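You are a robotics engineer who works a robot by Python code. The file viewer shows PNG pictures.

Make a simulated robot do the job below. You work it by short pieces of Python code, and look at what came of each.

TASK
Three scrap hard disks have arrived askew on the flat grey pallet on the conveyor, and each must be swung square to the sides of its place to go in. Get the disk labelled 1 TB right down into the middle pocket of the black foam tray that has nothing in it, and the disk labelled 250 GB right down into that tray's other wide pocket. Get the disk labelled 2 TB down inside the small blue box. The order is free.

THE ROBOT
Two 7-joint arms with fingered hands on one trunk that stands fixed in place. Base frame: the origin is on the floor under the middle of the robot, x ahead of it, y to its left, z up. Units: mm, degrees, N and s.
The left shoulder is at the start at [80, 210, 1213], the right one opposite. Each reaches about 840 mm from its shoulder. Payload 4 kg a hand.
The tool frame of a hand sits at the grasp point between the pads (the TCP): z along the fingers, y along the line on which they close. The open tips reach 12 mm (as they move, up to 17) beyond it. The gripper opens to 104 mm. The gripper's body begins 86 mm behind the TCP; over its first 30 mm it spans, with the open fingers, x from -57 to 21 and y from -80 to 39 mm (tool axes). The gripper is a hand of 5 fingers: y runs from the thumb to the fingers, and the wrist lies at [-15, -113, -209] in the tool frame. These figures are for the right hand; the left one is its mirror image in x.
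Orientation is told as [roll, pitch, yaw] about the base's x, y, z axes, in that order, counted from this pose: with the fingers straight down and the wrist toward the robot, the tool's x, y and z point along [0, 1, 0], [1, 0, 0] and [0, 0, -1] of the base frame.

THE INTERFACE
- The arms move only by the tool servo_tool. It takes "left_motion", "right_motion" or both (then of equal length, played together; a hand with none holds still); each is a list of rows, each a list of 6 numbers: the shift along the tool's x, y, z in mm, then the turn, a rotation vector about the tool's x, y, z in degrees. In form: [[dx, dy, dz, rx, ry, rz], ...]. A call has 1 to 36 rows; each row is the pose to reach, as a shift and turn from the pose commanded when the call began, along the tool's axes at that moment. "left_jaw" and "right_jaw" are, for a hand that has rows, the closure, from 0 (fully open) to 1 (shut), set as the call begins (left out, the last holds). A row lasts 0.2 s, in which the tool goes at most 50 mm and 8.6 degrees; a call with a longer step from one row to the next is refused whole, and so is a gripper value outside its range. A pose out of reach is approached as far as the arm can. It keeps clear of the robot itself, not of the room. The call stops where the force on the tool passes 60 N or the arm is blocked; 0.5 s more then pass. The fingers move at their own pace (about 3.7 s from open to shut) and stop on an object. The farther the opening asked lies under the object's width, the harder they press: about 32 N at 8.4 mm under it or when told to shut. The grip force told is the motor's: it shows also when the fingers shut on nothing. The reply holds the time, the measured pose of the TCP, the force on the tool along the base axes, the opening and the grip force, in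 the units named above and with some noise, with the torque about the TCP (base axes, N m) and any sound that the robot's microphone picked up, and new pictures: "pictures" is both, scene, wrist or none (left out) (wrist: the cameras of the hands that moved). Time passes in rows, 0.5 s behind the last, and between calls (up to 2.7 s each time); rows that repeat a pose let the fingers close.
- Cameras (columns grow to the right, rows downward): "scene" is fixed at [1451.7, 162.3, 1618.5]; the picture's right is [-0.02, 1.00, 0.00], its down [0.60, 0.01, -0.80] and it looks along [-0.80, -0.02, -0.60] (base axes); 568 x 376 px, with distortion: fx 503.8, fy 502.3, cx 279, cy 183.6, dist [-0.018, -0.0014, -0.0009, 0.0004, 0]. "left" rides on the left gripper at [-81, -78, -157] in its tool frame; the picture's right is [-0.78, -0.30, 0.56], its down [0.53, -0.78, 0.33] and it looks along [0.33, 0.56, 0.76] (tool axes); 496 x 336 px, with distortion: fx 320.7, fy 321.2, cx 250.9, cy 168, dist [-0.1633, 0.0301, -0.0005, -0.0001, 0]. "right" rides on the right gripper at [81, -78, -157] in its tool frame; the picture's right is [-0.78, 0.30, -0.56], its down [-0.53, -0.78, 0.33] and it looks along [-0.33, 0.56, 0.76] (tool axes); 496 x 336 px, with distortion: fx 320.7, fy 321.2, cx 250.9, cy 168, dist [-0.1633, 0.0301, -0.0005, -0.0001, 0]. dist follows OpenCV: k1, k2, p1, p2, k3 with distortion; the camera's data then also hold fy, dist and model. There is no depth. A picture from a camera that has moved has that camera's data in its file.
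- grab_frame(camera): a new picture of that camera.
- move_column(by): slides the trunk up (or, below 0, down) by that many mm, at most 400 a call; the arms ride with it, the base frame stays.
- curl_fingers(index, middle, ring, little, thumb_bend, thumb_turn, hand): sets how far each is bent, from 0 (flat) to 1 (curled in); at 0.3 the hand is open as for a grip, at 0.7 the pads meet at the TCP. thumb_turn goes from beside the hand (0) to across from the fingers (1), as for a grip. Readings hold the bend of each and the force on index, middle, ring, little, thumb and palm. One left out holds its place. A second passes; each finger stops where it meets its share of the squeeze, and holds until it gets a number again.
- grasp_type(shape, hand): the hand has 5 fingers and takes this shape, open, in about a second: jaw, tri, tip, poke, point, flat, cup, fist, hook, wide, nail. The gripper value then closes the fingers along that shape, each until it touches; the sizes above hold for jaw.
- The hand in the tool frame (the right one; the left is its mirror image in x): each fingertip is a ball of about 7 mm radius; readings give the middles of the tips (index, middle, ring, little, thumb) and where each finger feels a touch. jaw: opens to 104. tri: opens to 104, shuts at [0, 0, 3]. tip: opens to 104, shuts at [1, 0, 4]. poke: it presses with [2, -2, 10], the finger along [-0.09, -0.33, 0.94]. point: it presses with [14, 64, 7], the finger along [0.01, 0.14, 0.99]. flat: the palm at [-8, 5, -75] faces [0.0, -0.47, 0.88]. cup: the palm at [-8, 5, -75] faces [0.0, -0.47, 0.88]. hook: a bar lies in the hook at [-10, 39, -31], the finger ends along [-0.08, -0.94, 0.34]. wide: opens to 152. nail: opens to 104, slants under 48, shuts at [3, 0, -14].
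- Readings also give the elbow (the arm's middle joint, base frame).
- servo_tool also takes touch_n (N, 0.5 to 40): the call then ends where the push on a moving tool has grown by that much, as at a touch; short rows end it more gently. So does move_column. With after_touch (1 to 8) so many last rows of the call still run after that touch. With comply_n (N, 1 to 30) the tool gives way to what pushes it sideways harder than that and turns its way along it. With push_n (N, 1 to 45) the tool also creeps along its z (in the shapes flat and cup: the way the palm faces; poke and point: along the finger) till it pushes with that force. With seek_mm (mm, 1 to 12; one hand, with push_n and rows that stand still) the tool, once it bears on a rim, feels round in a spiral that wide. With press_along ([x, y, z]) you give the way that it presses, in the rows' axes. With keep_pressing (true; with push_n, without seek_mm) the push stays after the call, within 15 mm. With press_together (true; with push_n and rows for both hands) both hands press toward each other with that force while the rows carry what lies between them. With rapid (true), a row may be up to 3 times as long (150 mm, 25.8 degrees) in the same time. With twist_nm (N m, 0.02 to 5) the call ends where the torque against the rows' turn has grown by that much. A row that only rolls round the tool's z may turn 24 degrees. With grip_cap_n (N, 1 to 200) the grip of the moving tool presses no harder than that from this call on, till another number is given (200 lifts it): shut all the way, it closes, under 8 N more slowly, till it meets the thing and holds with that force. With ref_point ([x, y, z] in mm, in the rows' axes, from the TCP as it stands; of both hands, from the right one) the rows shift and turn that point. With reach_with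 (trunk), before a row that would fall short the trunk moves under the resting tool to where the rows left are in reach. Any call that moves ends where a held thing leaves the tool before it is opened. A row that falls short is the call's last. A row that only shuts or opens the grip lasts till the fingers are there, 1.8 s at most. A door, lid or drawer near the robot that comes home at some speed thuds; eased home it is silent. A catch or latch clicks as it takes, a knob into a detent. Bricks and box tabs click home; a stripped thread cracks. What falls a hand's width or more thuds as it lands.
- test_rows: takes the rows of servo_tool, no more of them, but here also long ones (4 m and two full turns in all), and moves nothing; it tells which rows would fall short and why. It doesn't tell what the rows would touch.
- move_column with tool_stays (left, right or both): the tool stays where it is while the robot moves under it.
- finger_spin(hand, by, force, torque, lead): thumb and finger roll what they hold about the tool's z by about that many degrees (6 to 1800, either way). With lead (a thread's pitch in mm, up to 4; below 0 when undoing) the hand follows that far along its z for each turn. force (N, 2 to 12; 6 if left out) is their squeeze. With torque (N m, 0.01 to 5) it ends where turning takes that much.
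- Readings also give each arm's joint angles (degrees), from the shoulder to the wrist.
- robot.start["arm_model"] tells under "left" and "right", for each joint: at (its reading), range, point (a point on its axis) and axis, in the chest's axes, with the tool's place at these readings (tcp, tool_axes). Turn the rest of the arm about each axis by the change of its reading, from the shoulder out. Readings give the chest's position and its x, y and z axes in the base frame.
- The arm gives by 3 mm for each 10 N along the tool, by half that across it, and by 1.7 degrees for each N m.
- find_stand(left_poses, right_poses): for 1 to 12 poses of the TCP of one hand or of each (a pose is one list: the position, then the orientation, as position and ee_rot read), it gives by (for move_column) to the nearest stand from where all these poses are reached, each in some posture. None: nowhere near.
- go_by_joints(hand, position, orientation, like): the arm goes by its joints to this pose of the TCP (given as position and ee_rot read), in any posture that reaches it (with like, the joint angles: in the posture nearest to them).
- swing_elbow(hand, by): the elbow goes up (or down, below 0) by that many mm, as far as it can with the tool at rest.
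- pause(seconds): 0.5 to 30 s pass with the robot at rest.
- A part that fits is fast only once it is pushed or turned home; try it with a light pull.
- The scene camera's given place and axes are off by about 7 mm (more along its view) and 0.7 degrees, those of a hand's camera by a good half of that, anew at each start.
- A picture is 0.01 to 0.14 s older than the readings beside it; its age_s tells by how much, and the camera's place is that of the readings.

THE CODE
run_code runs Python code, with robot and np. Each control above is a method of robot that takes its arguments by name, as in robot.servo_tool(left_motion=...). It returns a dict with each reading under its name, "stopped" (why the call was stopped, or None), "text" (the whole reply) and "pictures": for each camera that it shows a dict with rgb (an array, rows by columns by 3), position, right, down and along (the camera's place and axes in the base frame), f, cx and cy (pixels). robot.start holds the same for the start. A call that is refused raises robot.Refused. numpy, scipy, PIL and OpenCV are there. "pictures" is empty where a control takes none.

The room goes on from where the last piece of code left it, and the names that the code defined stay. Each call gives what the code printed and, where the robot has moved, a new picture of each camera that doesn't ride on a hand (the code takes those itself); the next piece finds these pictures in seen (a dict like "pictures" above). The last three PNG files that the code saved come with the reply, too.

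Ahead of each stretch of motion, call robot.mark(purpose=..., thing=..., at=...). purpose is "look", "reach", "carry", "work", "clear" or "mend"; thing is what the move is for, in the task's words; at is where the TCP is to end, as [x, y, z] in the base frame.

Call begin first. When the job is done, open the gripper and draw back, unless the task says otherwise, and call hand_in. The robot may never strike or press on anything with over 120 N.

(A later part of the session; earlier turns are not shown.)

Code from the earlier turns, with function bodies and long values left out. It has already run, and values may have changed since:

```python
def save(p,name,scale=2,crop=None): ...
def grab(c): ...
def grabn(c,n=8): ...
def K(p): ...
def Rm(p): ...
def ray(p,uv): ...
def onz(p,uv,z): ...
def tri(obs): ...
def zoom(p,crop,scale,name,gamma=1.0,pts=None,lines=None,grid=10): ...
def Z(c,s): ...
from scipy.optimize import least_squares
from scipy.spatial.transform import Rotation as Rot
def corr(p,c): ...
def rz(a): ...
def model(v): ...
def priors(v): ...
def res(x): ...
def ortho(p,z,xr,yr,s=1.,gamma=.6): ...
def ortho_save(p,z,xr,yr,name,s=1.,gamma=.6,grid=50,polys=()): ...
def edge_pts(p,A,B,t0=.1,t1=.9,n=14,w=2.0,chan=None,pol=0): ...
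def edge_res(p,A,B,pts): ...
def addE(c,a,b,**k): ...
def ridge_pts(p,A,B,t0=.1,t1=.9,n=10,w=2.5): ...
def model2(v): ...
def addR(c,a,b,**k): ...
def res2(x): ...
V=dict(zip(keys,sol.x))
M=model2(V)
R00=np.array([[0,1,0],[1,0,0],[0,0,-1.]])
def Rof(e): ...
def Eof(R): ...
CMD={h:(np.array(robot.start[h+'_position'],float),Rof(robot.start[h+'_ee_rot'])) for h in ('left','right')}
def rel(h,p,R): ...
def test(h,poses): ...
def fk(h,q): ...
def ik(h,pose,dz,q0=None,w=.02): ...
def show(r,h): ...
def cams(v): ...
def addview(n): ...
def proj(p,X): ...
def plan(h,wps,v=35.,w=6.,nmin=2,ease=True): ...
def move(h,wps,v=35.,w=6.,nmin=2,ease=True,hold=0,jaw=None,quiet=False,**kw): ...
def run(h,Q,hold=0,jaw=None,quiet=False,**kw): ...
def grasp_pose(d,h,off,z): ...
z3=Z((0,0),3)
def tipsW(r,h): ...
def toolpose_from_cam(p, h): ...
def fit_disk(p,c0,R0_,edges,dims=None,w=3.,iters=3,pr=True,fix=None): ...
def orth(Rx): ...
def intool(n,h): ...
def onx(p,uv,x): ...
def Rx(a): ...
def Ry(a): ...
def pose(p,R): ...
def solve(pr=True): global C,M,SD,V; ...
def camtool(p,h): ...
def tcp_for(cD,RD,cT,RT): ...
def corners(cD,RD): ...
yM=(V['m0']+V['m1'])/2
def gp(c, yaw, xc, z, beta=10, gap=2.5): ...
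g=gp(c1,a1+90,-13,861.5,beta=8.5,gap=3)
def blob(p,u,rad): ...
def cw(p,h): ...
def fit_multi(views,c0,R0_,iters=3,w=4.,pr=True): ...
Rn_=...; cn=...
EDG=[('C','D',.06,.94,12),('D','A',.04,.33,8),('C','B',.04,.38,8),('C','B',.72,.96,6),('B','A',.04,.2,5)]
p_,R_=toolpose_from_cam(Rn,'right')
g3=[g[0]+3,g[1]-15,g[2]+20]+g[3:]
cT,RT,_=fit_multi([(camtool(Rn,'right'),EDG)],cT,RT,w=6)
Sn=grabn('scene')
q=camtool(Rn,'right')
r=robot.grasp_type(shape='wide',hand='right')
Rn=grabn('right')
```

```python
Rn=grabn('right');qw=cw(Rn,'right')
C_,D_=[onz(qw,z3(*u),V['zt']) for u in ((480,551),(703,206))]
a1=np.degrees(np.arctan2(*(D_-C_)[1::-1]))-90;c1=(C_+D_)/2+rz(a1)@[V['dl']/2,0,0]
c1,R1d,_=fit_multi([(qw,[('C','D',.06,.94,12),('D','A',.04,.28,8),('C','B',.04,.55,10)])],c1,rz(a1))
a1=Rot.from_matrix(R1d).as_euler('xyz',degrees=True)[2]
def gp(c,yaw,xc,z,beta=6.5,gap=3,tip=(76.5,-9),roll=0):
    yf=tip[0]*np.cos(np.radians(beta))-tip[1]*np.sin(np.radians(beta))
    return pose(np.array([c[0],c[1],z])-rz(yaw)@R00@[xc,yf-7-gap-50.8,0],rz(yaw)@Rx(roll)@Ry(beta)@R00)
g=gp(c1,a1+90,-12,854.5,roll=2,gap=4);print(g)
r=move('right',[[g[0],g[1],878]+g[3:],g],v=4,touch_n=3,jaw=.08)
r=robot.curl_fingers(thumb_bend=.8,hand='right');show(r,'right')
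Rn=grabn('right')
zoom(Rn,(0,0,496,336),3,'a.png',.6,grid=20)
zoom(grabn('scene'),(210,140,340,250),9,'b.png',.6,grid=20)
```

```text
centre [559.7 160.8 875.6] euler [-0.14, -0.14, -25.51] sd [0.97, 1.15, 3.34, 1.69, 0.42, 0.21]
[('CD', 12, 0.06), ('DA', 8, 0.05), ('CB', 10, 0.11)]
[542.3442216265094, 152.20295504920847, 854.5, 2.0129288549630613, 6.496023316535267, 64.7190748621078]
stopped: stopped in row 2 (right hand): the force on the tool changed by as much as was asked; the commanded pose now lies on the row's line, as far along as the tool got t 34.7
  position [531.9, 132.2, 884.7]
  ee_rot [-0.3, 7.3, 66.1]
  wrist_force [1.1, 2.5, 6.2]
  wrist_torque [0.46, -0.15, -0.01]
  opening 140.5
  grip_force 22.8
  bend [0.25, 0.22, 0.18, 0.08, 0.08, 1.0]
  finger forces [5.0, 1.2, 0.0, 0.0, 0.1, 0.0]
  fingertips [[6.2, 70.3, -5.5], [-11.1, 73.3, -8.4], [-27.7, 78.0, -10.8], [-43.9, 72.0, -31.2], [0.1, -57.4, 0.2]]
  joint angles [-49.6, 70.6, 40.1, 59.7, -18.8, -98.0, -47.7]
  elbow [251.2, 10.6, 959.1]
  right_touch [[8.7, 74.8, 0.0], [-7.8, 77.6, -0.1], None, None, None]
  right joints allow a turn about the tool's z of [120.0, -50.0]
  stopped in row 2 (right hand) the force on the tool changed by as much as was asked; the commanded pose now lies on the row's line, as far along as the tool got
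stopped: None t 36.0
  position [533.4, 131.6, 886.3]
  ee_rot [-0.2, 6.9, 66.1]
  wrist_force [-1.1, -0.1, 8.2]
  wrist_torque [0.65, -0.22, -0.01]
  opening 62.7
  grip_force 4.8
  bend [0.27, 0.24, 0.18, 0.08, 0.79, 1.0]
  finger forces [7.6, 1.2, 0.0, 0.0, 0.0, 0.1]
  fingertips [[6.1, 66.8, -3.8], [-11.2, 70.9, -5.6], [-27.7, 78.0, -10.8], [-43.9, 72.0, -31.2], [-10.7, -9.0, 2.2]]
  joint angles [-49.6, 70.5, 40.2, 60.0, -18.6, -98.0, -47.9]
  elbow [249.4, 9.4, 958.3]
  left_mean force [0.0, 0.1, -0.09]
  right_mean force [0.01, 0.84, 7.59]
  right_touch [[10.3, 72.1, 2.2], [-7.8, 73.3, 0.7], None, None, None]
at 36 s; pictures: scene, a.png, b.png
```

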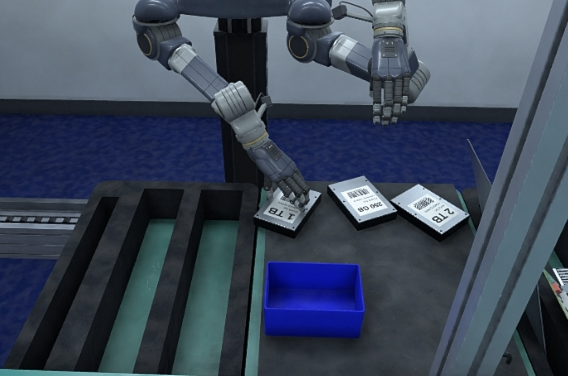

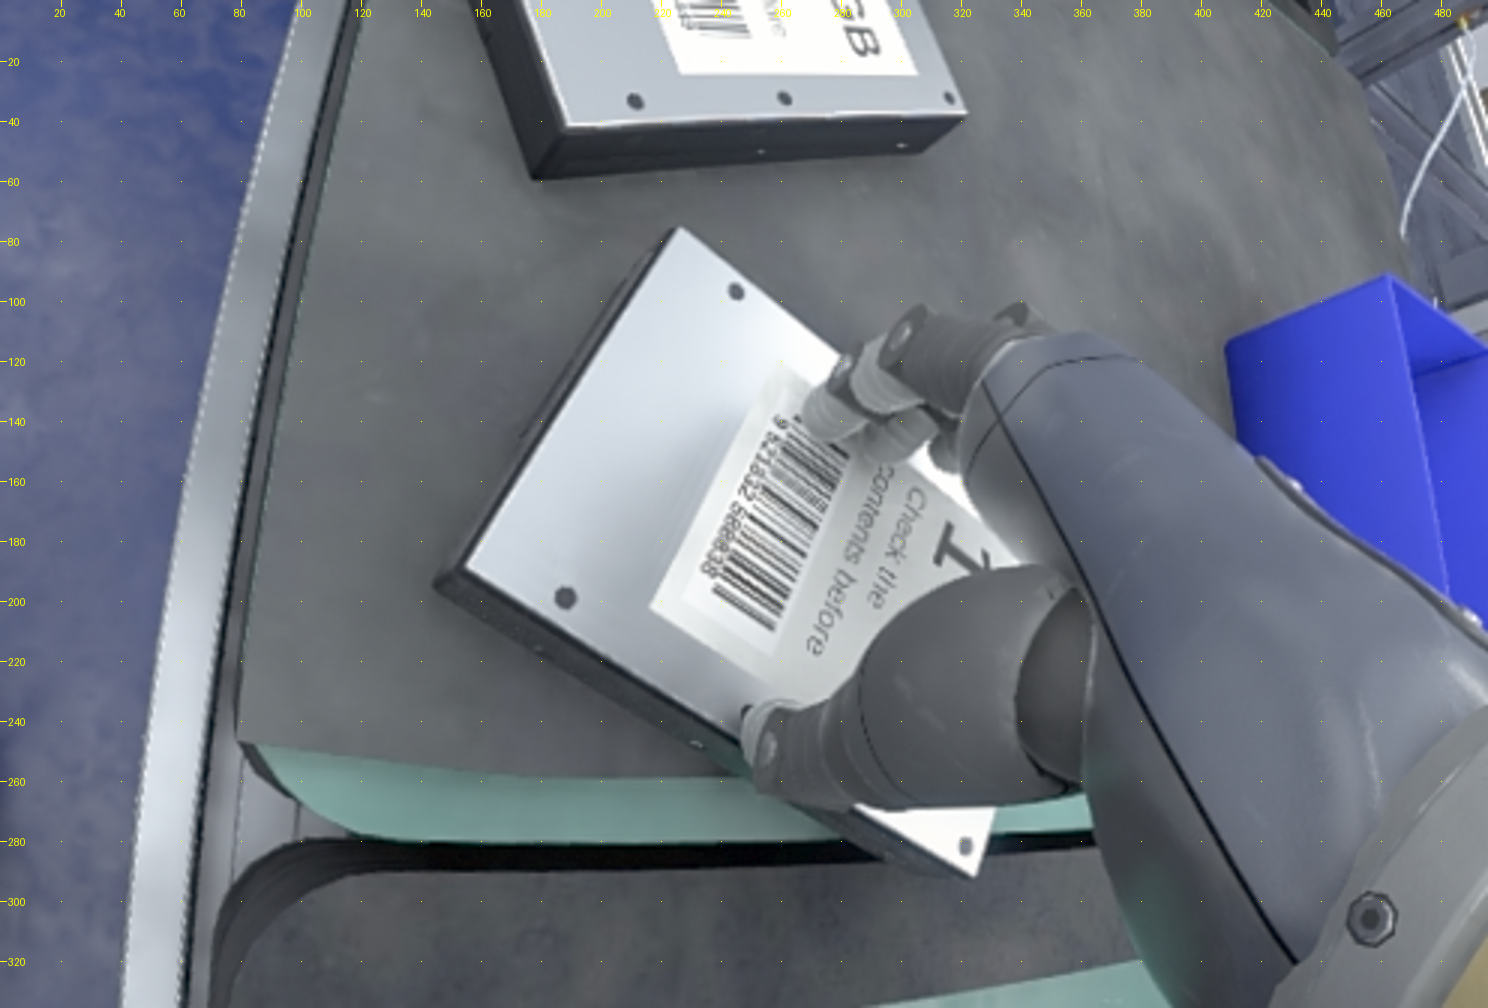

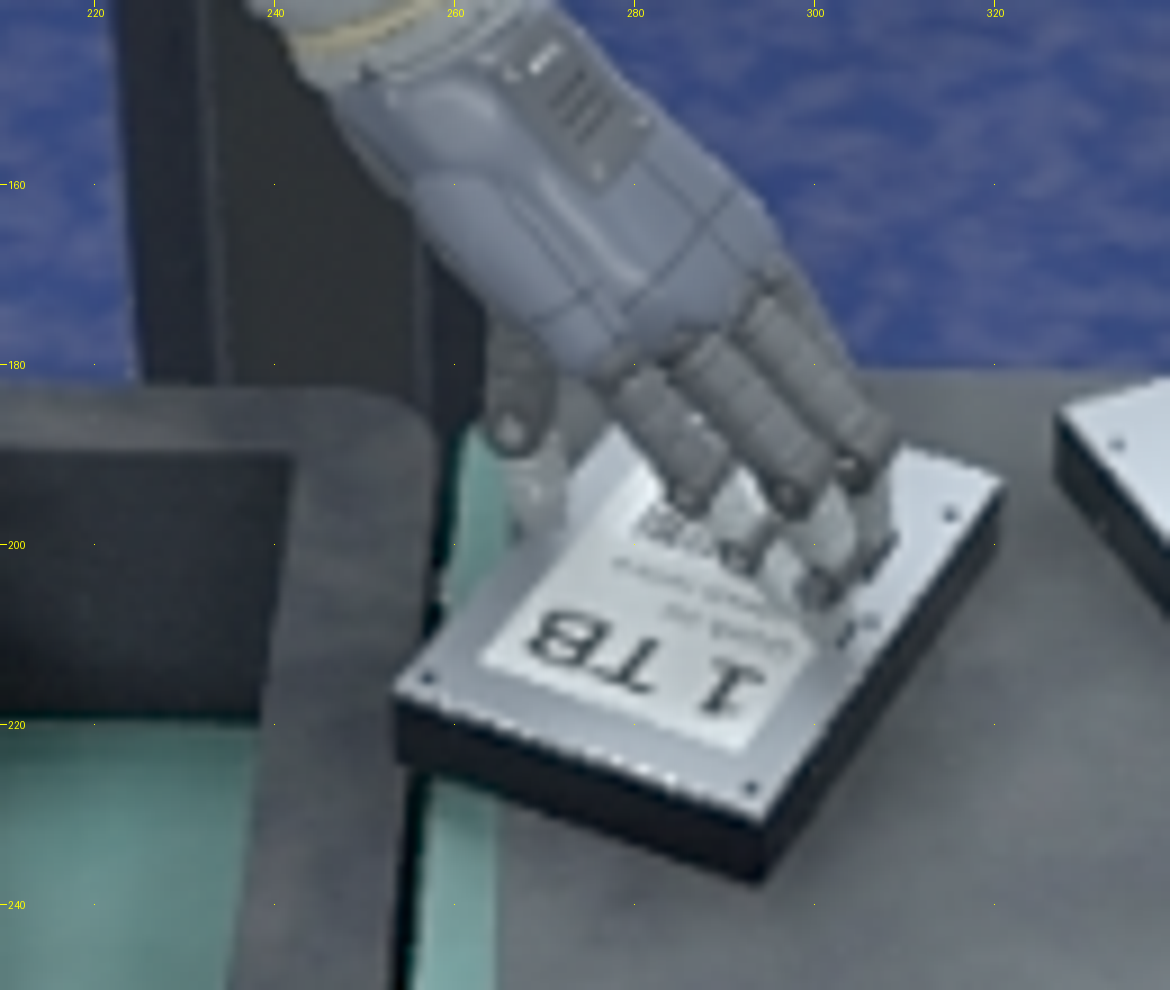

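```python
p0=CMD['right'][0]
r=move('right',[[p0[0]+1,p0[1]+1,893,0,7,66],[g[0],g[1],892]+g[3:]],v=4,jaw=.08)
Rn=grabn('right');qw=cw(Rn,'right')
c1,R1d,_=fit_multi([(qw,[('C','D',.06,.94,12),('D','A',.04,.28,8),('C','B',.04,.45,10)]),(cw(grabn('left'),'left'),[('D','C',.05,.5,10),('D','A',.04,.33,8)])],c1,rz(a1))
zoom(Rn,(0,0,496,336),3,'a.png',.6,grid=20)
```

```text
stopped: None t 38.5
  position [541.6, 150.3, 886.8]
  ee_rot [2.4, 7.4, 64.9]
  wrist_force [-0.8, 0.0, 0.6]
  wrist_torque [-0.02, -0.03, 0.01]
  opening 148.5
  grip_force 0.0
  bend [0.14, 0.16, 0.13, 0.0, 0.1, 1.0]
  finger forces [0.1, 0.1, 0.1, 0.1, 0.1, 0.0]
  fingertips [[5.3, 81.7, -13.6], [-11.6, 83.5, -12.9], [-27.6, 84.0, -17.2], [-45.9, 78.5, -38.7], [0.0, -78.1, -9.0]]
  joint angles [-47.9, 73.9, 40.3, 52.3, -18.9, -95.3, -43.8]
  elbow [259.9, 11.2, 974.3]
  right joints allow a turn about the tool's z of [110.0, -40.0]
centre [560.3 161.4 877.7] euler [-2.11, -0.32, -25.52] sd [0.09, 0.1, 0.55, 0.31, 0.39, 0.07]
[('CD', 12, 0.06), ('DA', 8, 0.08), ('CB', 10, 0.07), ('DC', 1, 1.38), ('DA', 8, 0.12)]
at 39 s; pictures: scene, a.png
```

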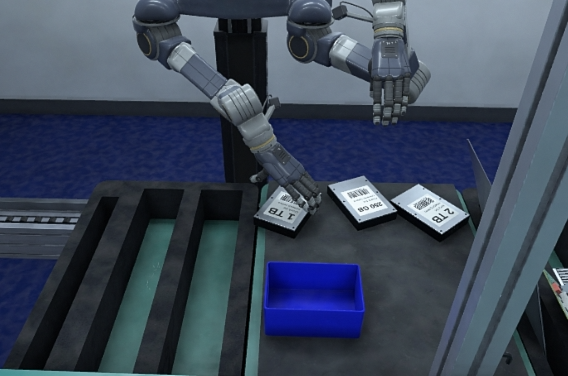

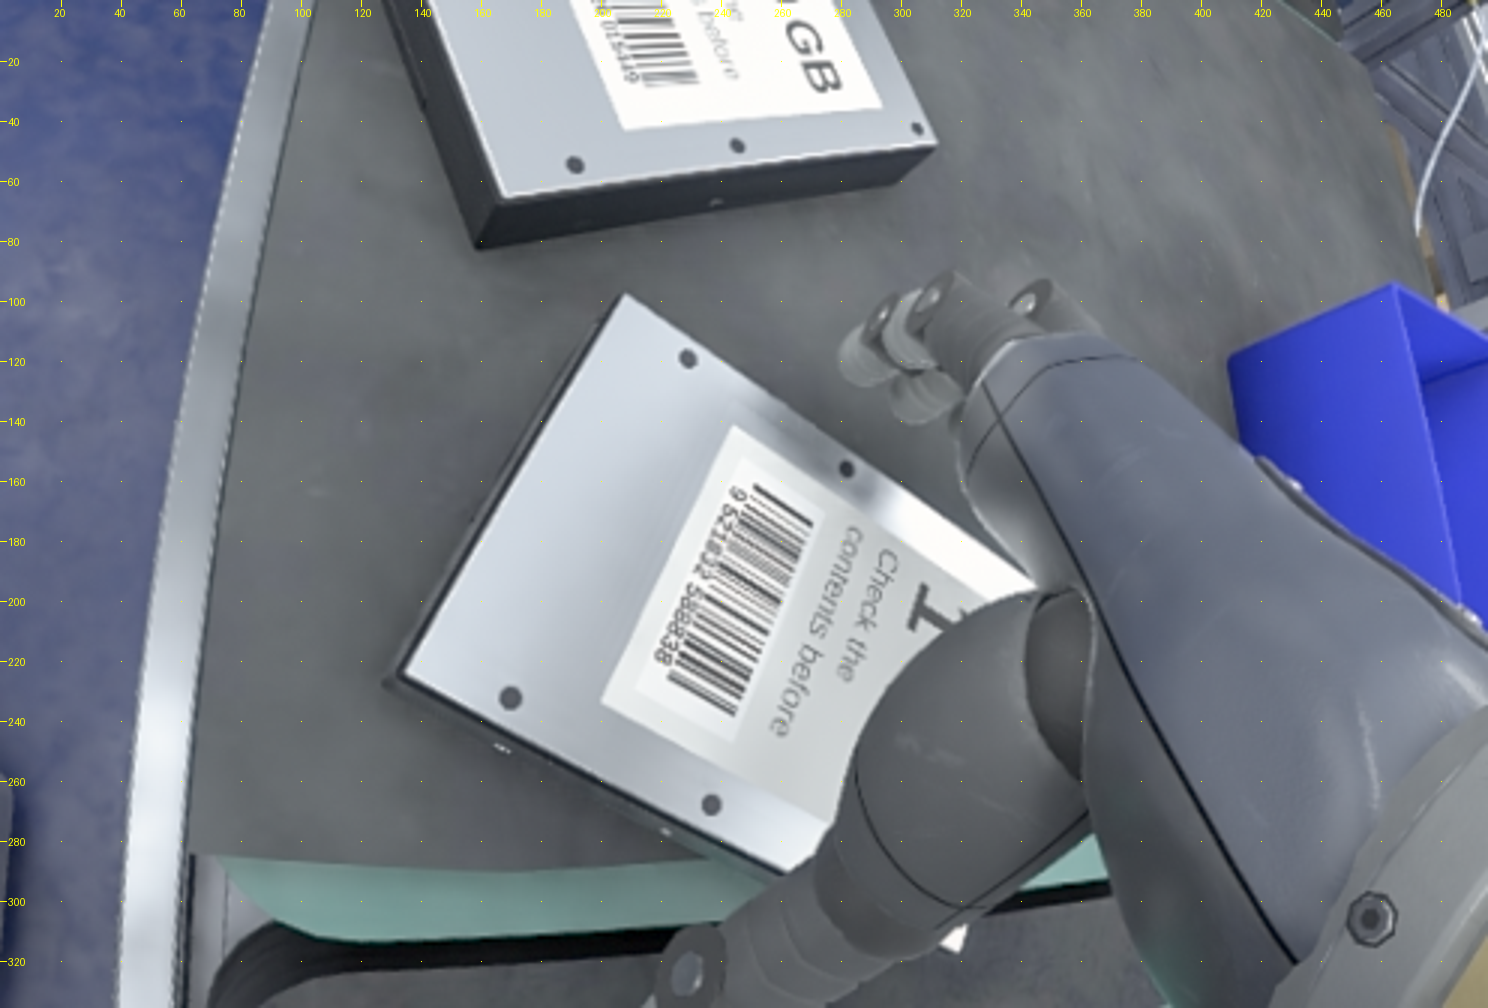

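```python
def sync(h,p=None):
    p=p or grabn(h,6);CMD[h]=toolpose_from_cam(p,h);CMD[h]=(CMD[h][0],orth(CMD[h][1]));print('sync',CMD[h][0],Eof(CMD[h][1]))
sync('right',Rn)
r=move('right',[[g[0],g[1],880]+g[3:],g],v=4,touch_n=3,jaw=.08)
```

```text
sync [543.5 150.9 888.4] [ 2.3  7.5 64.9]
stopped: stopped in row 11 (right hand): the force on the tool changed by as much as was asked; the commanded pose now lies on the row's line, as far along as the tool got t 41.4
  position [541.4, 152.1, 858.5]
  ee_rot [2.4, 6.4, 64.3]
  wrist_force [0.6, -0.4, 1.2]
  wrist_torque [0.04, -0.03, -0.02]
  opening 140.9
  grip_force 0.2
  bend [0.2, 0.2, 0.18, 0.06, 0.0, 1.0]
  finger forces [0.2, 0.8, 0.0, 0.0, 0.0, 0.1]
  fingertips [[6.2, 76.1, -9.0], [-11.5, 76.2, -7.9], [-26.9, 77.5, -12.3], [-44.5, 72.9, -31.6], [0.0, -78.1, -9.0]]
  joint angles [-48.7, 69.9, 41.1, 53.8, -17.1, -92.0, -44.4]
  elbow [255.6, 10.0, 957.0]
  right_touch [None, [-15.2, 81.2, -1.5], None, None, None]
  right joints allow a turn about the tool's z of [110.0, -40.0]
  stopped in row 11 (right hand) the force on the tool changed by as much as was asked; the commanded pose now lies on the row's line, as far along as the tool got
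at 41 s; pictures: scene
```

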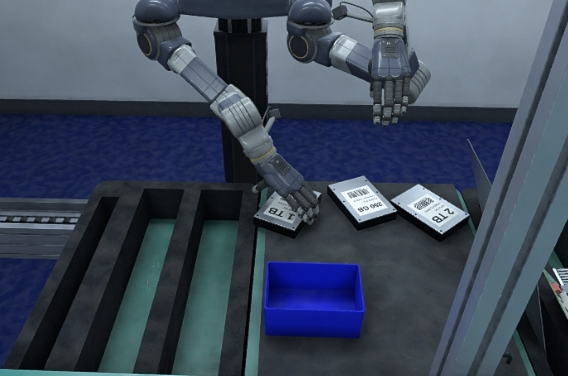

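```python
r=robot.curl_fingers(thumb_bend=.8,hand='right');show(r,'right')
Rn=grabn('right',6)
p_,R_=toolpose_from_cam(Rn,'right')
EDG=[('C','D',.06,.94,12),('D','A',.04,.3,8),('C','B',.04,.36,8),('C','B',.76,.96,6),('B','A',.04,.18,5)]
cT,RT,_=fit_multi([(camtool(Rn,'right'),EDG)],R_.T@(np.array([559.7,160.8,876])+rz(a1)@[0,9,0]-p_),R_.T@rz(a1),w=7)
zoom(Rn,(0,0,496,336),3,'a.png',.6,grid=20)
zoom(grabn('scene',4),(210,140,340,250),9,'b.png',.6,grid=20)
```

```text
stopped: None t 42.6
  position [540.5, 149.4, 859.4]
  ee_rot [2.4, 6.9, 64.1]
  wrist_force [-2.0, -5.0, 3.8]
  wrist_torque [-0.25, 0.1, -0.02]
  opening 100.5
  grip_force 20.7
  bend [0.14, 0.17, 0.14, 0.06, 0.08, 1.0]
  finger forces [8.3, 4.2, 5.2, 0.3, 24.1, 0.0]
  fingertips [[7.2, 82.5, -14.2], [-11.1, 81.6, -9.5], [-27.1, 82.3, -14.6], [-44.5, 72.9, -31.6], [-14.2, -29.3, 4.2]]
  joint angles [-48.5, 70.1, 41.0, 53.5, -17.6, -92.3, -44.2]
  elbow [254.3, 5.8, 959.0]
  left_mean force [-0.14, -0.04, -0.08]
  right_mean force [-0.68, -2.07, 1.4]
  right_touch [[6.9, 74.1, -24.5], [-11.4, 77.2, -8.8], [-28.3, 75.5, -21.9], [-45.4, 73.2, -27.2], [-13.4, -24.9, -4.3]]
centre [ -9.9  22.8 -17.6] euler [-173.19, 2.32, 179.54] sd [0.07, 0.11, 0.14, 0.22, 0.19, 0.06]
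[('CD', 12, 0.07), ('DA', 8, 0.06), ('CB', 8, 0.31), ('CB', 6, 0.1), ('BA', 5, 0.06)]
at 43 s; pictures: scene, a.png, b.png
```

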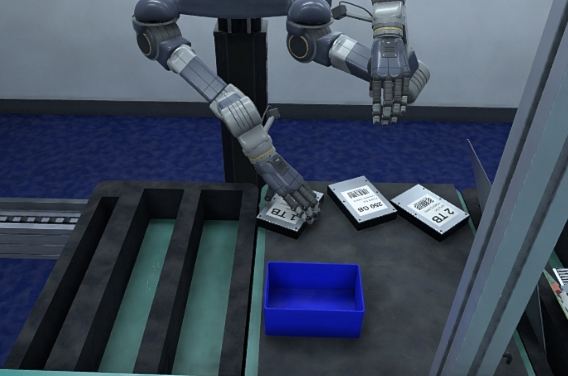

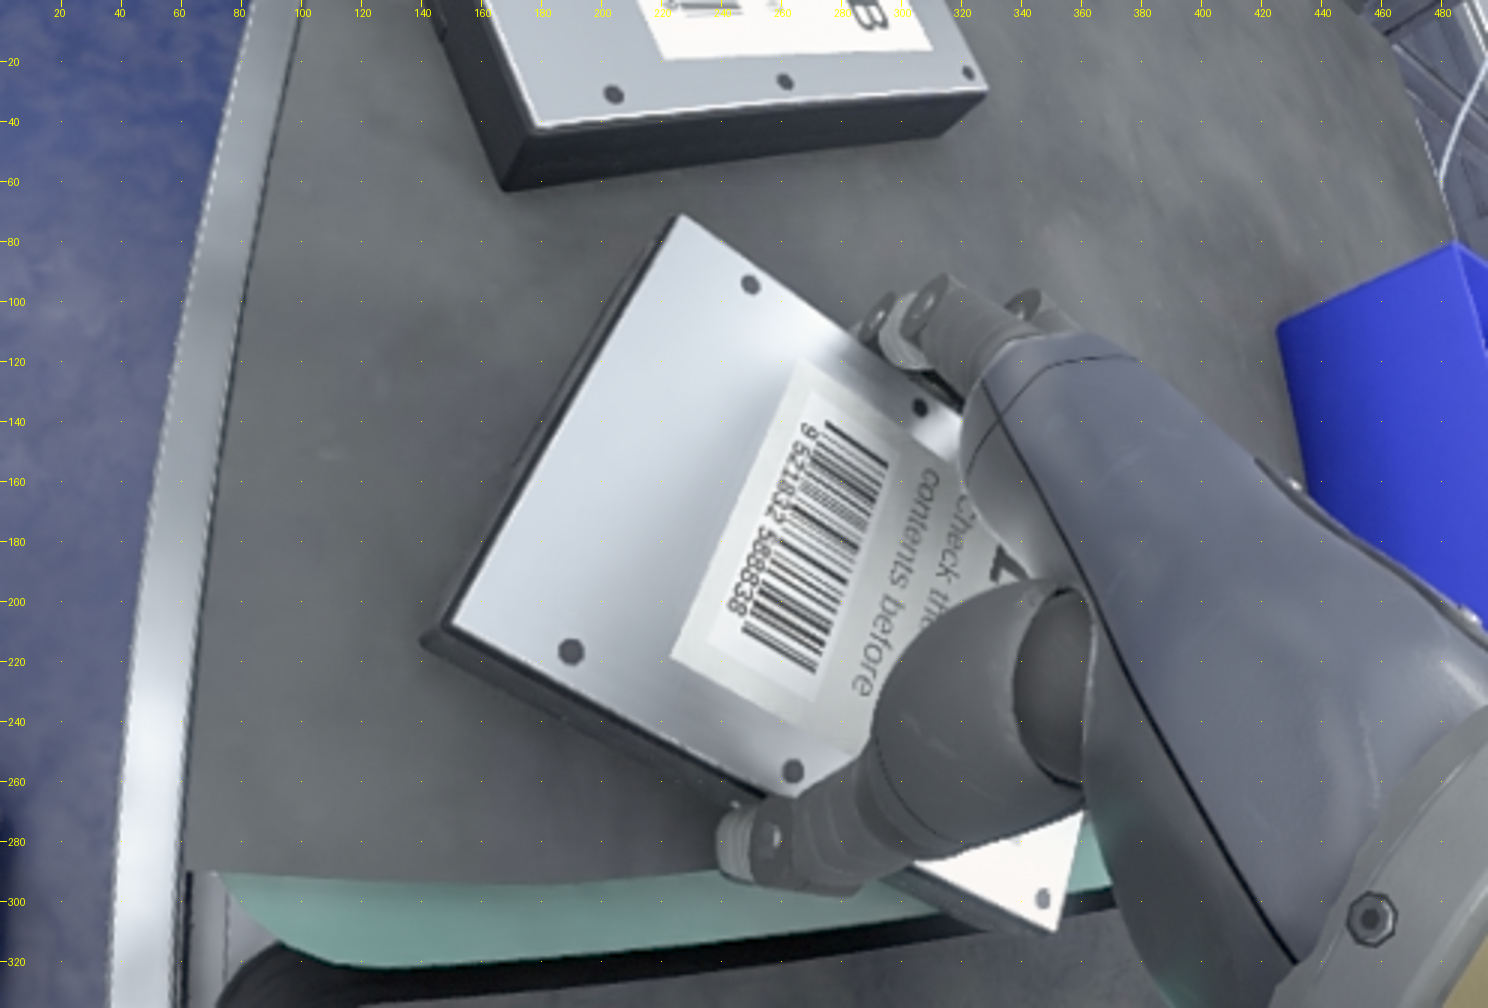

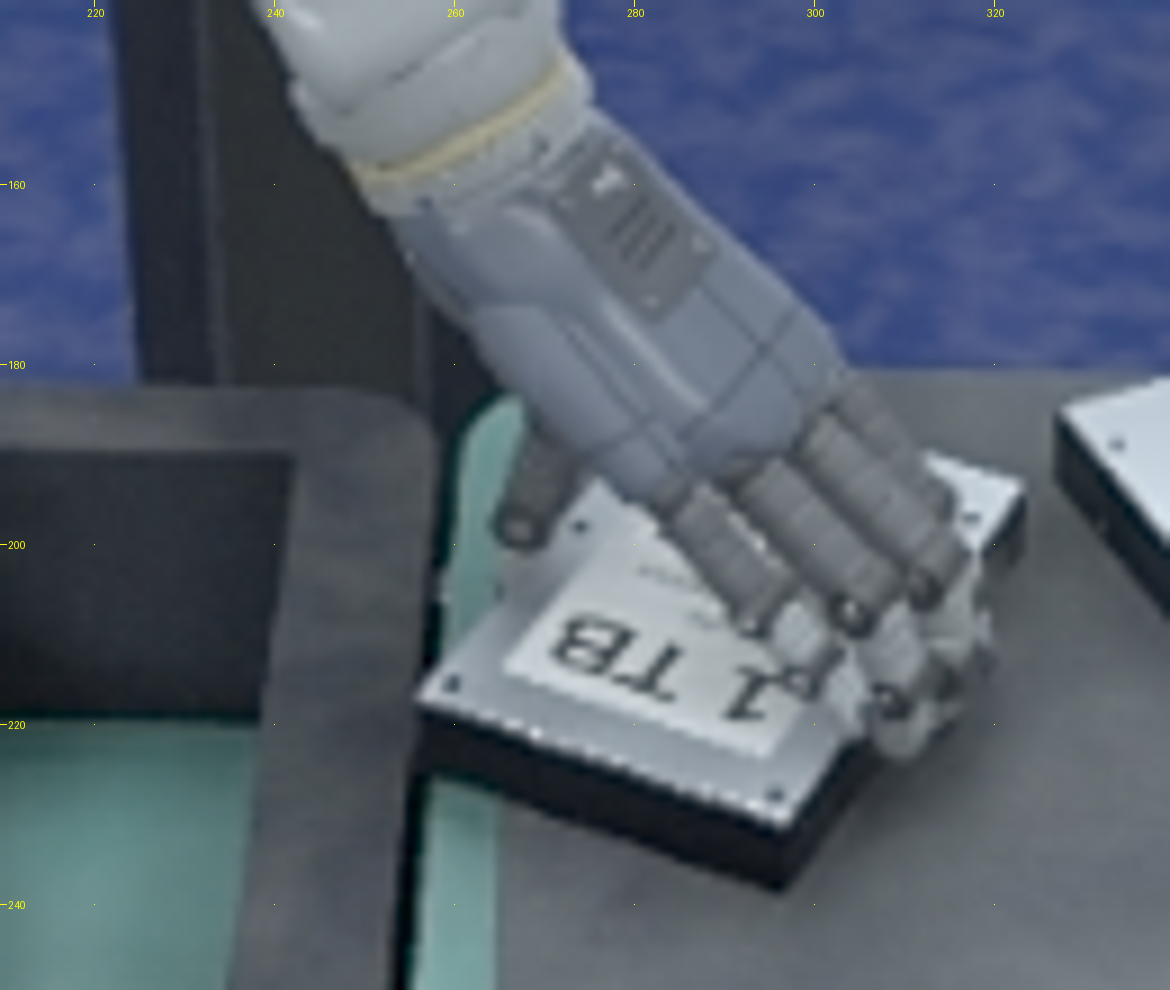

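```python
EDG=[('C','D',.06,.94,12),('D','A',.04,.3,8),('C','B',.04,.32,8),('C','B',.78,.96,6),('B','A',.04,.18,5)]
p0=CMD['right'][0].copy();e0=list(Eof(CMD['right'][1]))
robot.mark(purpose='carry',thing='disk labelled 1 TB',at=[590,-160,865])
r=move('right',[list(p0+[0,0,10])+e0,list(p0+[5,-35,17])+e0],v=6,pictures='wrist')
cT,RT,_=fit_multi([(camtool(r['pictures']['right'],'right'),EDG)],cT,RT,w=6)
zoom(r['pictures']['right'],(0,0,496,336),3,'a.png',.6,grid=20)
```

```text
stopped: None t 45.1
  position [547.5, 116.9, 875.8]
  ee_rot [2.3, 6.6, 64.6]
  wrist_force [1.7, 0.4, -5.4]
  wrist_torque [-0.11, 0.06, 0.03]
  opening 101.4
  grip_force 32.3
  bend [0.1, 0.15, 0.12, 0.06, 0.0, 1.0]
  finger forces [13.5, 7.1, 10.1, 0.9, 32.1, 0.0]
  fingertips [[7.2, 85.5, -16.2], [-11.1, 84.2, -9.9], [-27.0, 83.5, -15.8], [-44.5, 72.7, -33.0], [-13.4, -25.9, 3.9]]
  joint angles [-46.4, 70.0, 40.6, 58.4, -16.3, -97.7, -47.6]
  elbow [258.7, 2.3, 956.6]
  right_touch [[7.7, 77.8, -24.7], [-10.8, 79.2, -10.4], [-28.1, 78.5, -25.2], [-45.6, 74.5, -26.7], [-12.7, -22.5, -8.7]]
  right joints allow a turn about the tool's z of [120.0, -50.0]
centre [ -9.1  26.7 -17.1] euler [-172.16, 3.21, -179.54] sd [0.06, 0.11, 0.15, 0.22, 0.21, 0.07]
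[('CD', 12, 0.06), ('DA', 8, 0.07), ('CB', 8, 0.21), ('CB', 6, 0.07), ('BA', 5, 0.1)]
at 45 s; pictures: scene, a.png
```

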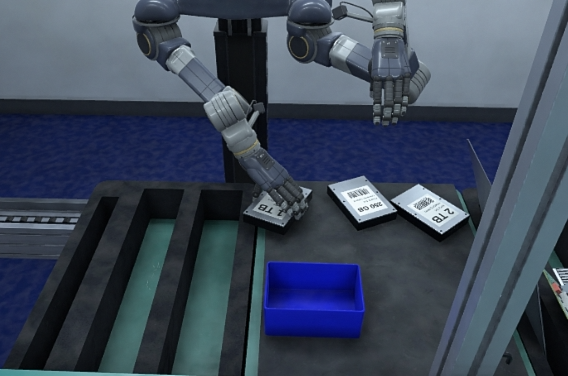

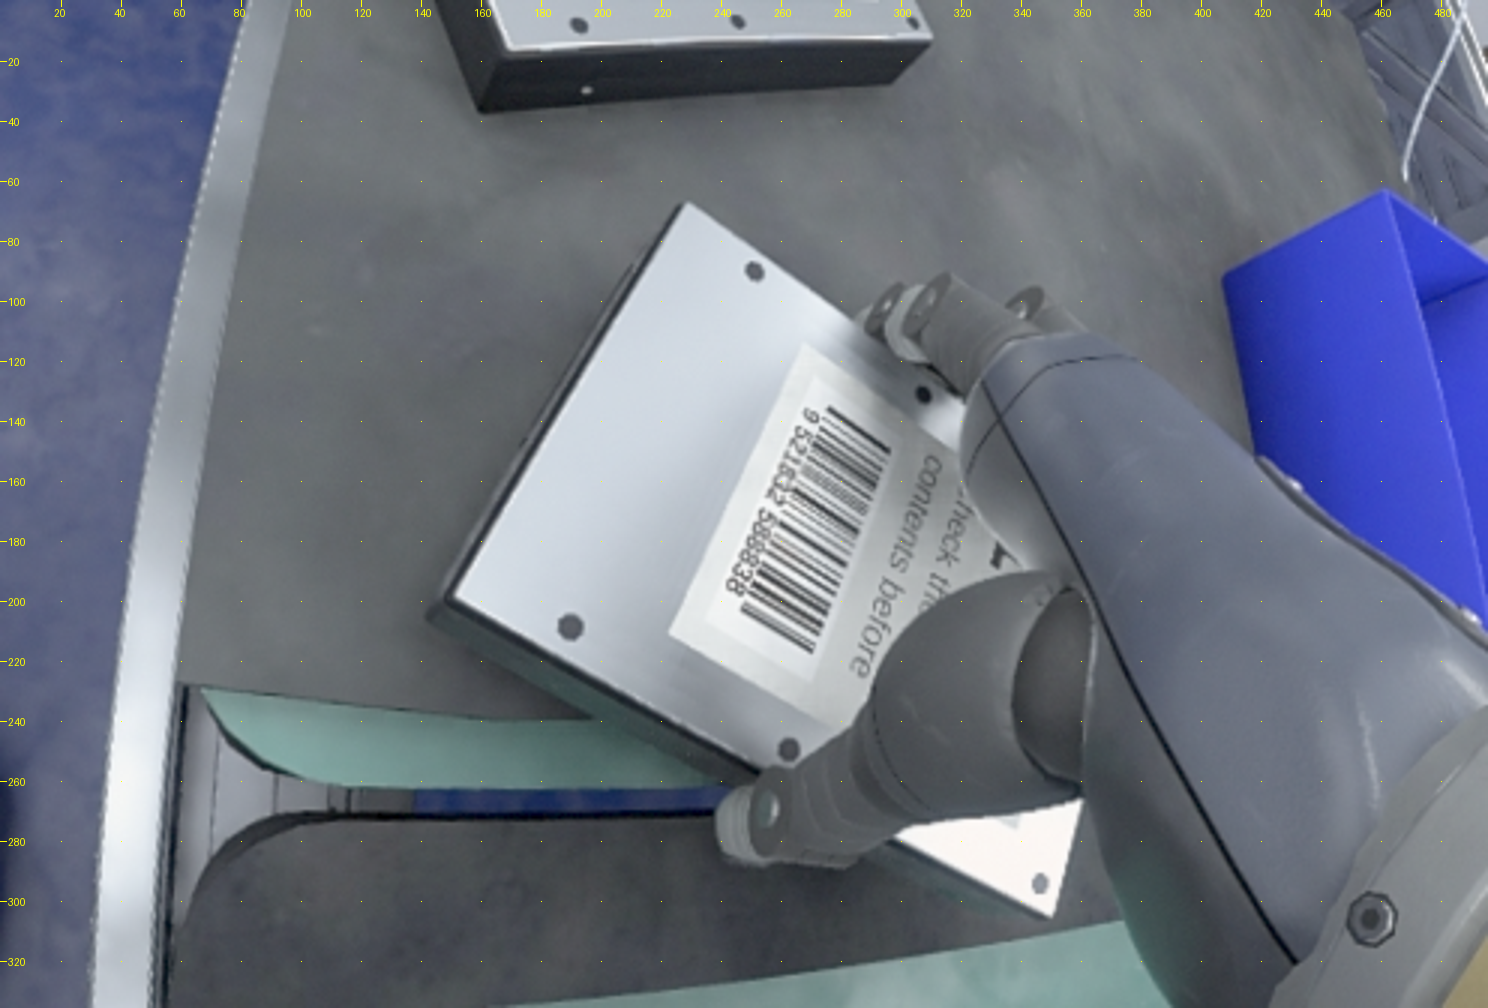

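```python
RD=Ry(-8)@Rx(4)
cD=np.array([615,yM+2,0.]);cD[2]=V['tz']+1.5+8-corners(cD,RD)[:,2].min()
t=tcp_for(cD,RD,cT,RT);print(cD,t)
robot.mark(purpose='carry',thing='disk labelled 1 TB',at=t[:3])
r=move('right',[[580,-40,880,0,6,73],t],v=20,w=4)
Rn=grabn('right',6)
cT,RT,_=fit_multi([(camtool(Rn,'right'),EDG)],cT,RT,w=6)
qw=cw(Rn,'right')
ls=[proj(qw,np.linspace(M[a],M[b],20)[:12]) for a,b in [('Wnm','Wfm'),('Wnp','Wfp'),('Mnp','Mfp'),('Mnm','Mfm')]]
zoom(Rn,(0,0,496,336),3,'a.png',.5,grid=20,lines=ls)
```

```text
[ 615.  -142.   889.8] [607.3404362945224, -169.8799336680543, 873.8210594699273, -4.777309790926532, 3.8432613869521948, 89.9207826160261]
stopped: None t 49.5
  position [609.5, -171.1, 875.1]
  ee_rot [-5.1, 3.9, 90.2]
  wrist_force [-0.8, 0.8, -5.5]
  wrist_torque [-0.16, 0.05, 0.02]
  opening 101.4
  grip_force 31.8
  bend [0.1, 0.15, 0.12, 0.06, 0.0, 1.0]
  finger forces [13.5, 7.0, 10.2, 0.8, 32.2, 0.0]
  fingertips [[7.2, 85.5, -16.2], [-11.1, 84.2, -9.9], [-27.0, 83.5, -15.8], [-44.5, 72.7, -33.0], [-13.4, -25.9, 3.9]]
  joint angles [-12.7, 76.0, 50.9, 50.4, -17.1, -115.7, -104.7]
  elbow [358.2, -130.9, 986.8]
  right_touch [[7.9, 77.7, -25.2], [-11.8, 79.7, -10.0], [-28.3, 78.2, -26.0], [-44.8, 73.9, -27.2], [-11.9, -24.0, -9.2]]
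  right joints allow a turn about the tool's z of [220.0, -40.0]
centre [ -9.   26.6 -17.3] euler [-172.36, 2.92, -179.52] sd [0.06, 0.11, 0.14, 0.22, 0.2, 0.07]
[('CD', 12, 0.05), ('DA', 8, 0.09), ('CB', 8, 0.13), ('CB', 6, 0.04), ('BA', 5, 0.0)]
at 49 s; pictures: scene, a.png
```

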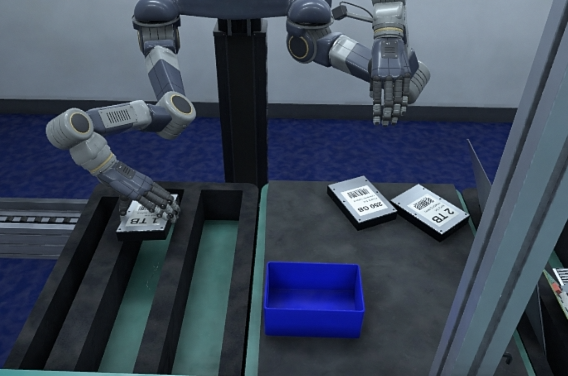

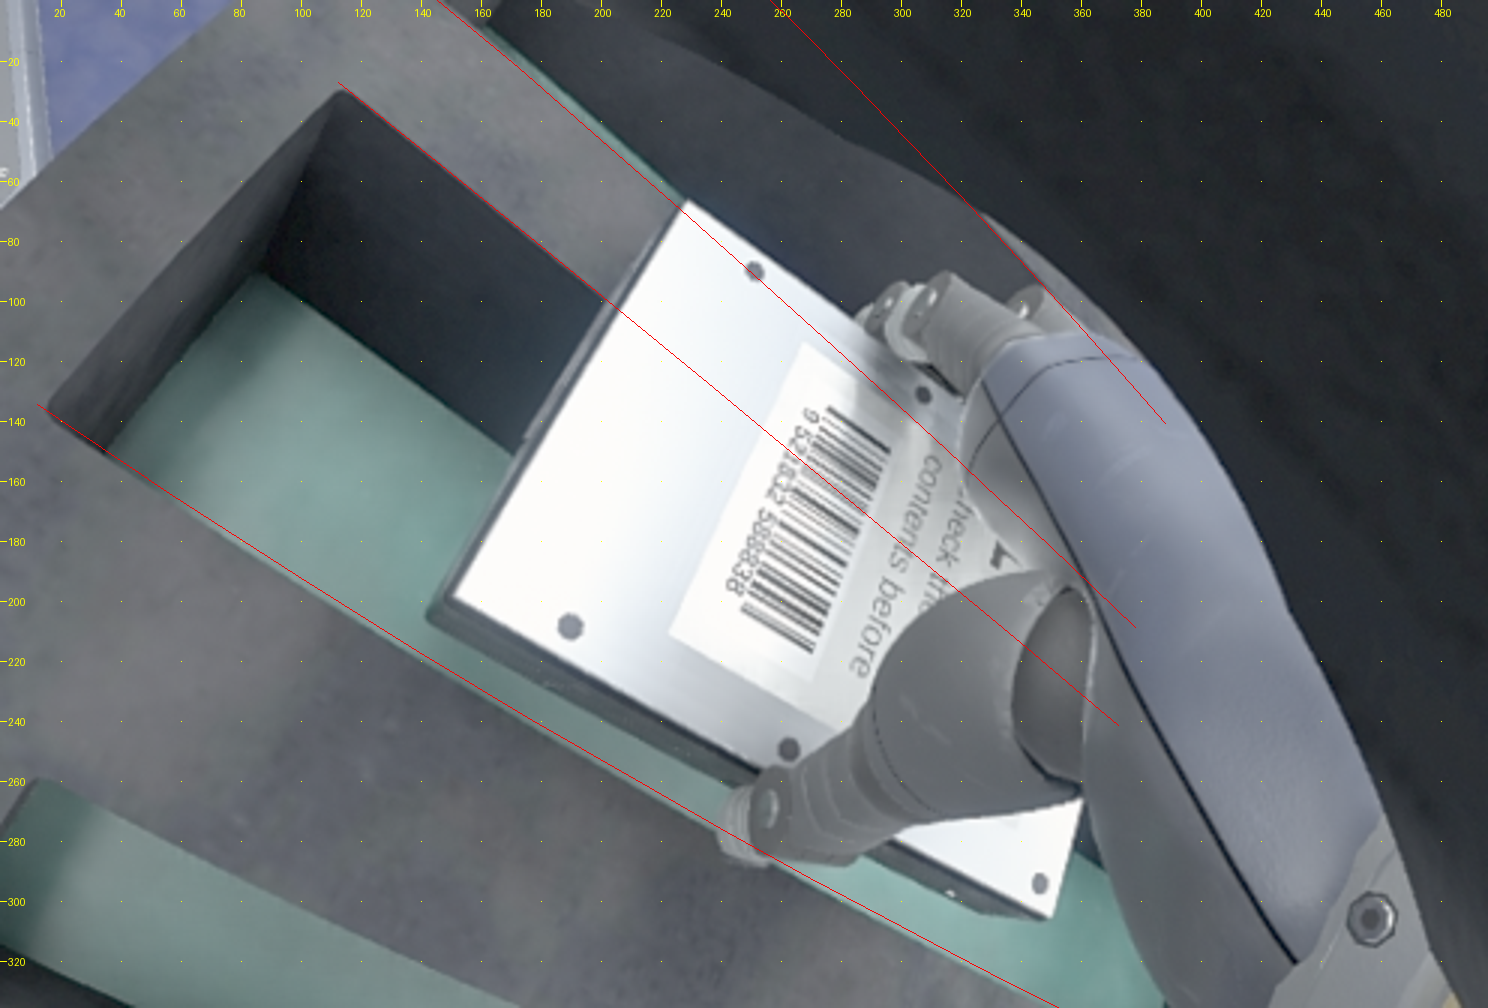

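```python
def fit_cam(qw,edges,w=5,iters=3,pr=True,pri=(3,3,3,.2,.2,.2)):
    x=np.zeros(6)
    for it in range(iters):
        q=corr(qw,x);EE=[(a,b,edge_pts(q,M[a],M[b],t0,t1,n,w=w if it==0 else 1.8)) for a,b,t0,t1,n in edges]
        f=lambda x:np.r_[np.concatenate([edge_res(corr(qw,x),M[a],M[b],e) for a,b,e in EE])/.2,x/np.array(pri)]
        s=least_squares(f,x,loss='soft_l1');x=s.x
    q=corr(qw,x)
    if pr:
        print('cam shift',q['position']-qw['position'],np.round(x[3:],2).tolist(),'sd',np.round(np.sqrt(np.diag(np.linalg.inv(s.jac.T@s.jac))),2).tolist())
        print([(a+b,len(e),round(float(edge_res(q,M[a],M[b],e).mean()),2),round(float(edge_res(q,M[a],M[b],e).std()),2)) for a,b,e in EE if e])
    return q
TE=[('Mnm','Mfm',.04,.24,14),('Mnp','Mfp',.01,.13,10),('Wnm','Wfm',.03,.14,8),('Mnm','Mnp',.08,.92,10),('Mnp_f','Mfp_f',.02,.14,8),('Mnm_f','Mnp_f',.15,.92,8),('Mnm','Mfm',.32,.45,8)]
qt=fit_cam(qw,TE)
p_,R_=toolpose_from_cam(Rn,'right')
cW,RW,Q=fit_multi([(qt,EDG)],p_+R_@cT+qt['position']-qw['position'],R_@RT)
print(corners(cW,RW));print('walls',M['Mnm'],M['Mnp'])
Sn=grabn('scene',6);qs=cw(Sn,'scene');K8=corners(cW,RW)
zoom(Sn,(90,170,220,270),10,'a.png',.5,lines=[proj(qs,K8[[0,1,5,4,0]])])
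```

```text
cam shift [-1.7  2.1 -1.8] [0.11, -0.0, 0.15] sd [0.25, 0.18, 0.14, 0.04, 0.05, 0.03]
[('MnmMfm', 14, -0.03, 0.07), ('MnpMfp', 10, 0.06, 0.05), ('WnmWfm', 6, -0.18, 0.22), ('MnmMnp', 10, -0.0, 0.07), ('Mnp_fMfp_f', 8, 0.03, 0.09), ('Mnm_fMnp_f', 8, -0.02, 0.23), ('MnmMfm', 8, 0.21, 0.5)]
centre [ 615.8 -141.   890.8] euler [3.66, -8.07, 0.33] sd [0.07, 0.1, 0.14, 0.22, 0.21, 0.05]
[('CD', 12, 0.05), ('DA', 8, 0.09), ('CB', 8, 0.13), ('CB', 6, 0.04), ('BA', 5, 0.0)]
[[ 687.9  -89.8  904.3]
 [ 689.4 -191.2  897.9]
 [ 543.8 -192.1  877.3]
 [ 542.3  -90.7  883.7]
 [ 691.5  -88.1  878.5]
 [ 693.  -189.5  872.1]
 [ 547.5 -190.4  851.5]
 [ 546.   -89.   857.9]]
walls [ 469.2 -194.   840.8] [469.2 -93.8 840.8]
at 49 s; pictures: a.png
```

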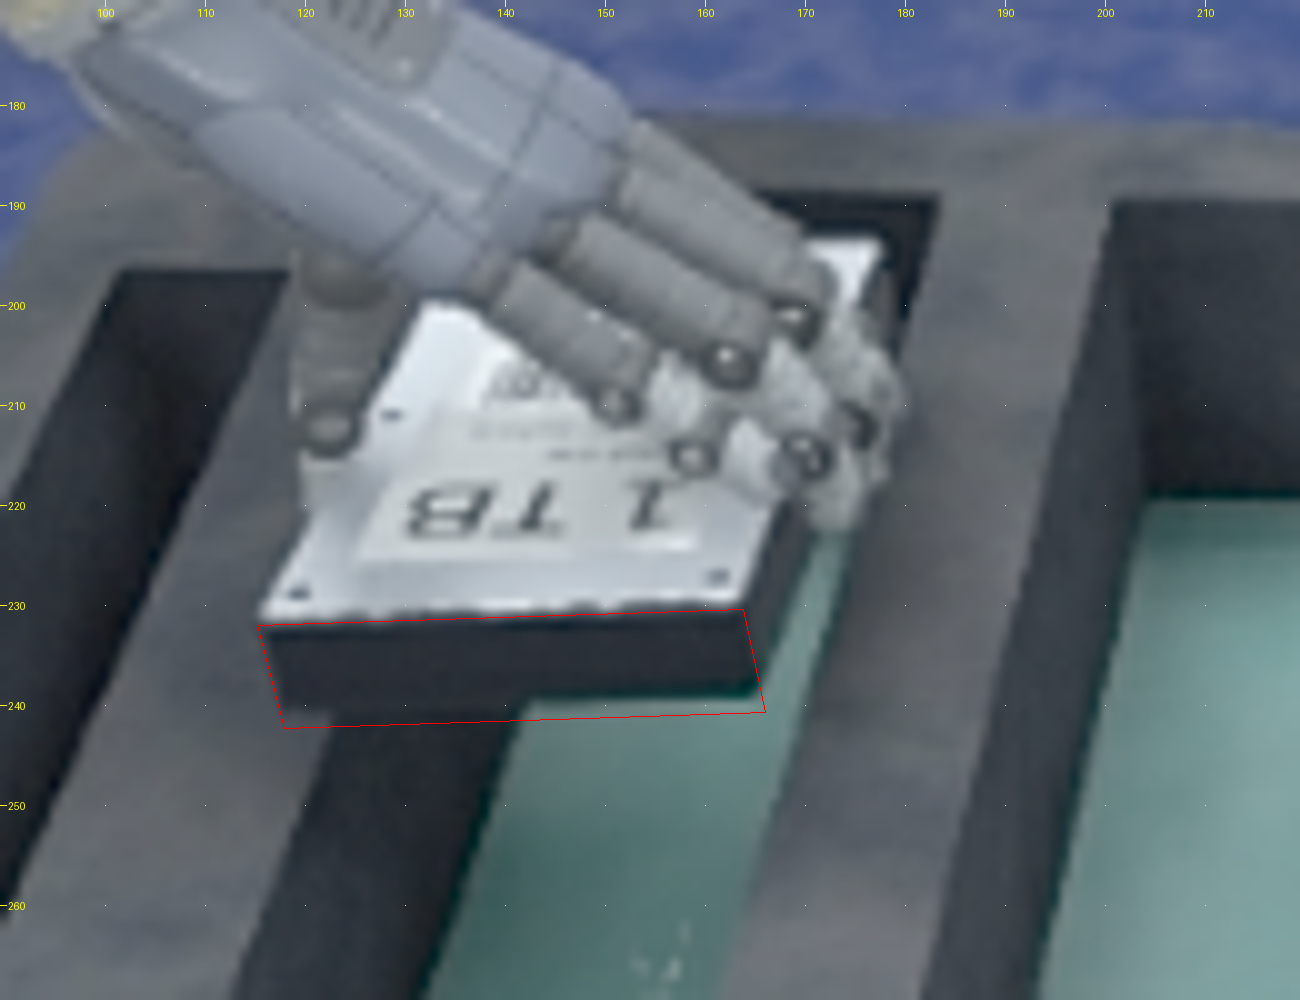

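```python
def goal(h,cW,RW,cD,RD):
    # commanded pose that takes the disk from its seen pose (cW,RW) to (cD,RD)
    p0,R0_=CMD[h];dR=RD@RW.T;return pose(np.array(cD)+dR@(p0-cW),dR@R0_)
RD=rz(V['ta'])@Ry(-11)@Rx(7)
k=corners([0,0,0],RD)[6];cD=np.array([548,-190.3,V['tz']-7])-k
t1=goal('right',cW,RW,cD,RD);t2=list(t1);t2[1]-=9
r=move('right',[t1],v=4,touch_n=3,quiet=True);print(r['stopped'],r['right_wrist_force'])
if not r['stopped']: r=move('right',[t2],v=1.2,ease=False,touch_n=2)
def measure(h,TE,EDG,n=6):
    global Rn,cT,RT,cW,RW,qt
    Rn=grabn(h,n);qw=cw(Rn,h);qt=fit_cam(qw,TE);p_,R_=toolpose_from_cam(Rn,h)
    cT,RT,_=fit_multi([(camtool(Rn,h),EDG)],cT,RT,w=6)
    cW,RW,Q=fit_multi([(qt,EDG)],p_+R_@cT+qt['position']-qw['position'],R_@RT)
    print(corners(cW,RW))
TE=[('Mnm','Mfm',.04,.14,10),('Mnp','Mfp',.01,.11,10),('Wnm','Wfm',.04,.13,8),('Mnm','Mnp',.08,.92,10),('Mnp_f','Mfp_f',.02,.13,8),('Mnm_f','Mnp_f',.15,.92,8)]
measure('right',TE,EDG)
zoom(Rn,(0,0,400,336),4,'a.png',.5,grid=20)
```

```text
None [0.6, 0.2, -4.9]
stopped: stopped in row 6 (right hand): the force on the tool changed by as much as was asked; the commanded pose now lies on the row's line, as far along as the tool got t 52.6
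  position [608.4, -174.3, 859.6]
  ee_rot [-7.7, 0.7, 89.9]
  wrist_force [0.5, 0.7, -4.8]
  wrist_torque [-0.12, 0.03, -0.08]
  opening 101.3
  grip_force 30.4
  bend [0.1, 0.15, 0.12, 0.06, 0.0, 1.0]
  finger forces [12.9, 6.8, 9.8, 0.6, 29.9, 0.0]
  fingertips [[6.3, 87.0, -16.1], [-11.1, 84.2, -9.9], [-28.1, 84.0, -16.2], [-44.5, 72.7, -33.0], [-11.8, -25.5, 3.8]]
  joint angles [-12.7, 73.0, 52.8, 54.1, -13.9, -115.2, -107.7]
  elbow [352.2, -131.8, 973.2]
  right_touch [[5.7, 77.2, -24.4], [-10.7, 79.5, -9.0], [-27.6, 78.0, -23.9], [-45.6, 73.9, -27.5], [-11.7, -22.6, -9.1]]
  right joints allow a turn about the tool's z of [230.0, -50.0]
  stopped in row 6 (right hand) the force on the tool changed by as much as was asked; the commanded pose now lies on the row's line, as far along as the tool got
cam shift [-0.8  0.6 -0.8] [-0.01, -0.14, -0.13] sd [0.23, 0.15, 0.14, 0.05, 0.05, 0.06]
[('MnmMfm', 9, -0.03, 0.08), ('MnpMfp', 10, 0.08, 0.04), ('WnmWfm', 8, -0.1, 0.0), ('MnmMnp', 10, 0.01, 0.07), ('Mnp_fMfp_f', 8, 0.04, 0.07), ('Mnm_fMnp_f', 6, -0.05, 0.19)]
centre [ -8.9  26.9 -17.1] euler [-172.24, 2.7, -179.01] sd [0.06, 0.12, 0.15, 0.23, 0.22, 0.07]
[('CD', 12, 0.06), ('DA', 8, 0.14), ('CB', 8, 0.09), ('CB', 6, 0.06), ('BA', 5, 0.04)]
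centre [ 613.8 -146.6  878. ] euler [7.2, -10.31, -0.97] sd [0.08, 0.11, 0.14, 0.23, 0.21, 0.05]
[('CD', 12, 0.06), ('DA', 8, 0.13), ('CB', 8, 0.09), ('CB', 6, 0.06), ('BA', 5, 0.04)]
[[ 685.8  -97.4  897.4]
 [ 686.4 -198.2  884.9]
 [ 541.8 -195.8  858.6]
 [ 541.2  -95.   871.1]
 [ 690.5  -94.2  872. ]
 [ 691.1 -195.   859.4]
 [ 546.5 -192.6  833.1]
 [ 545.9  -91.8  845.6]]
at 53 s; pictures: scene, a.png
```

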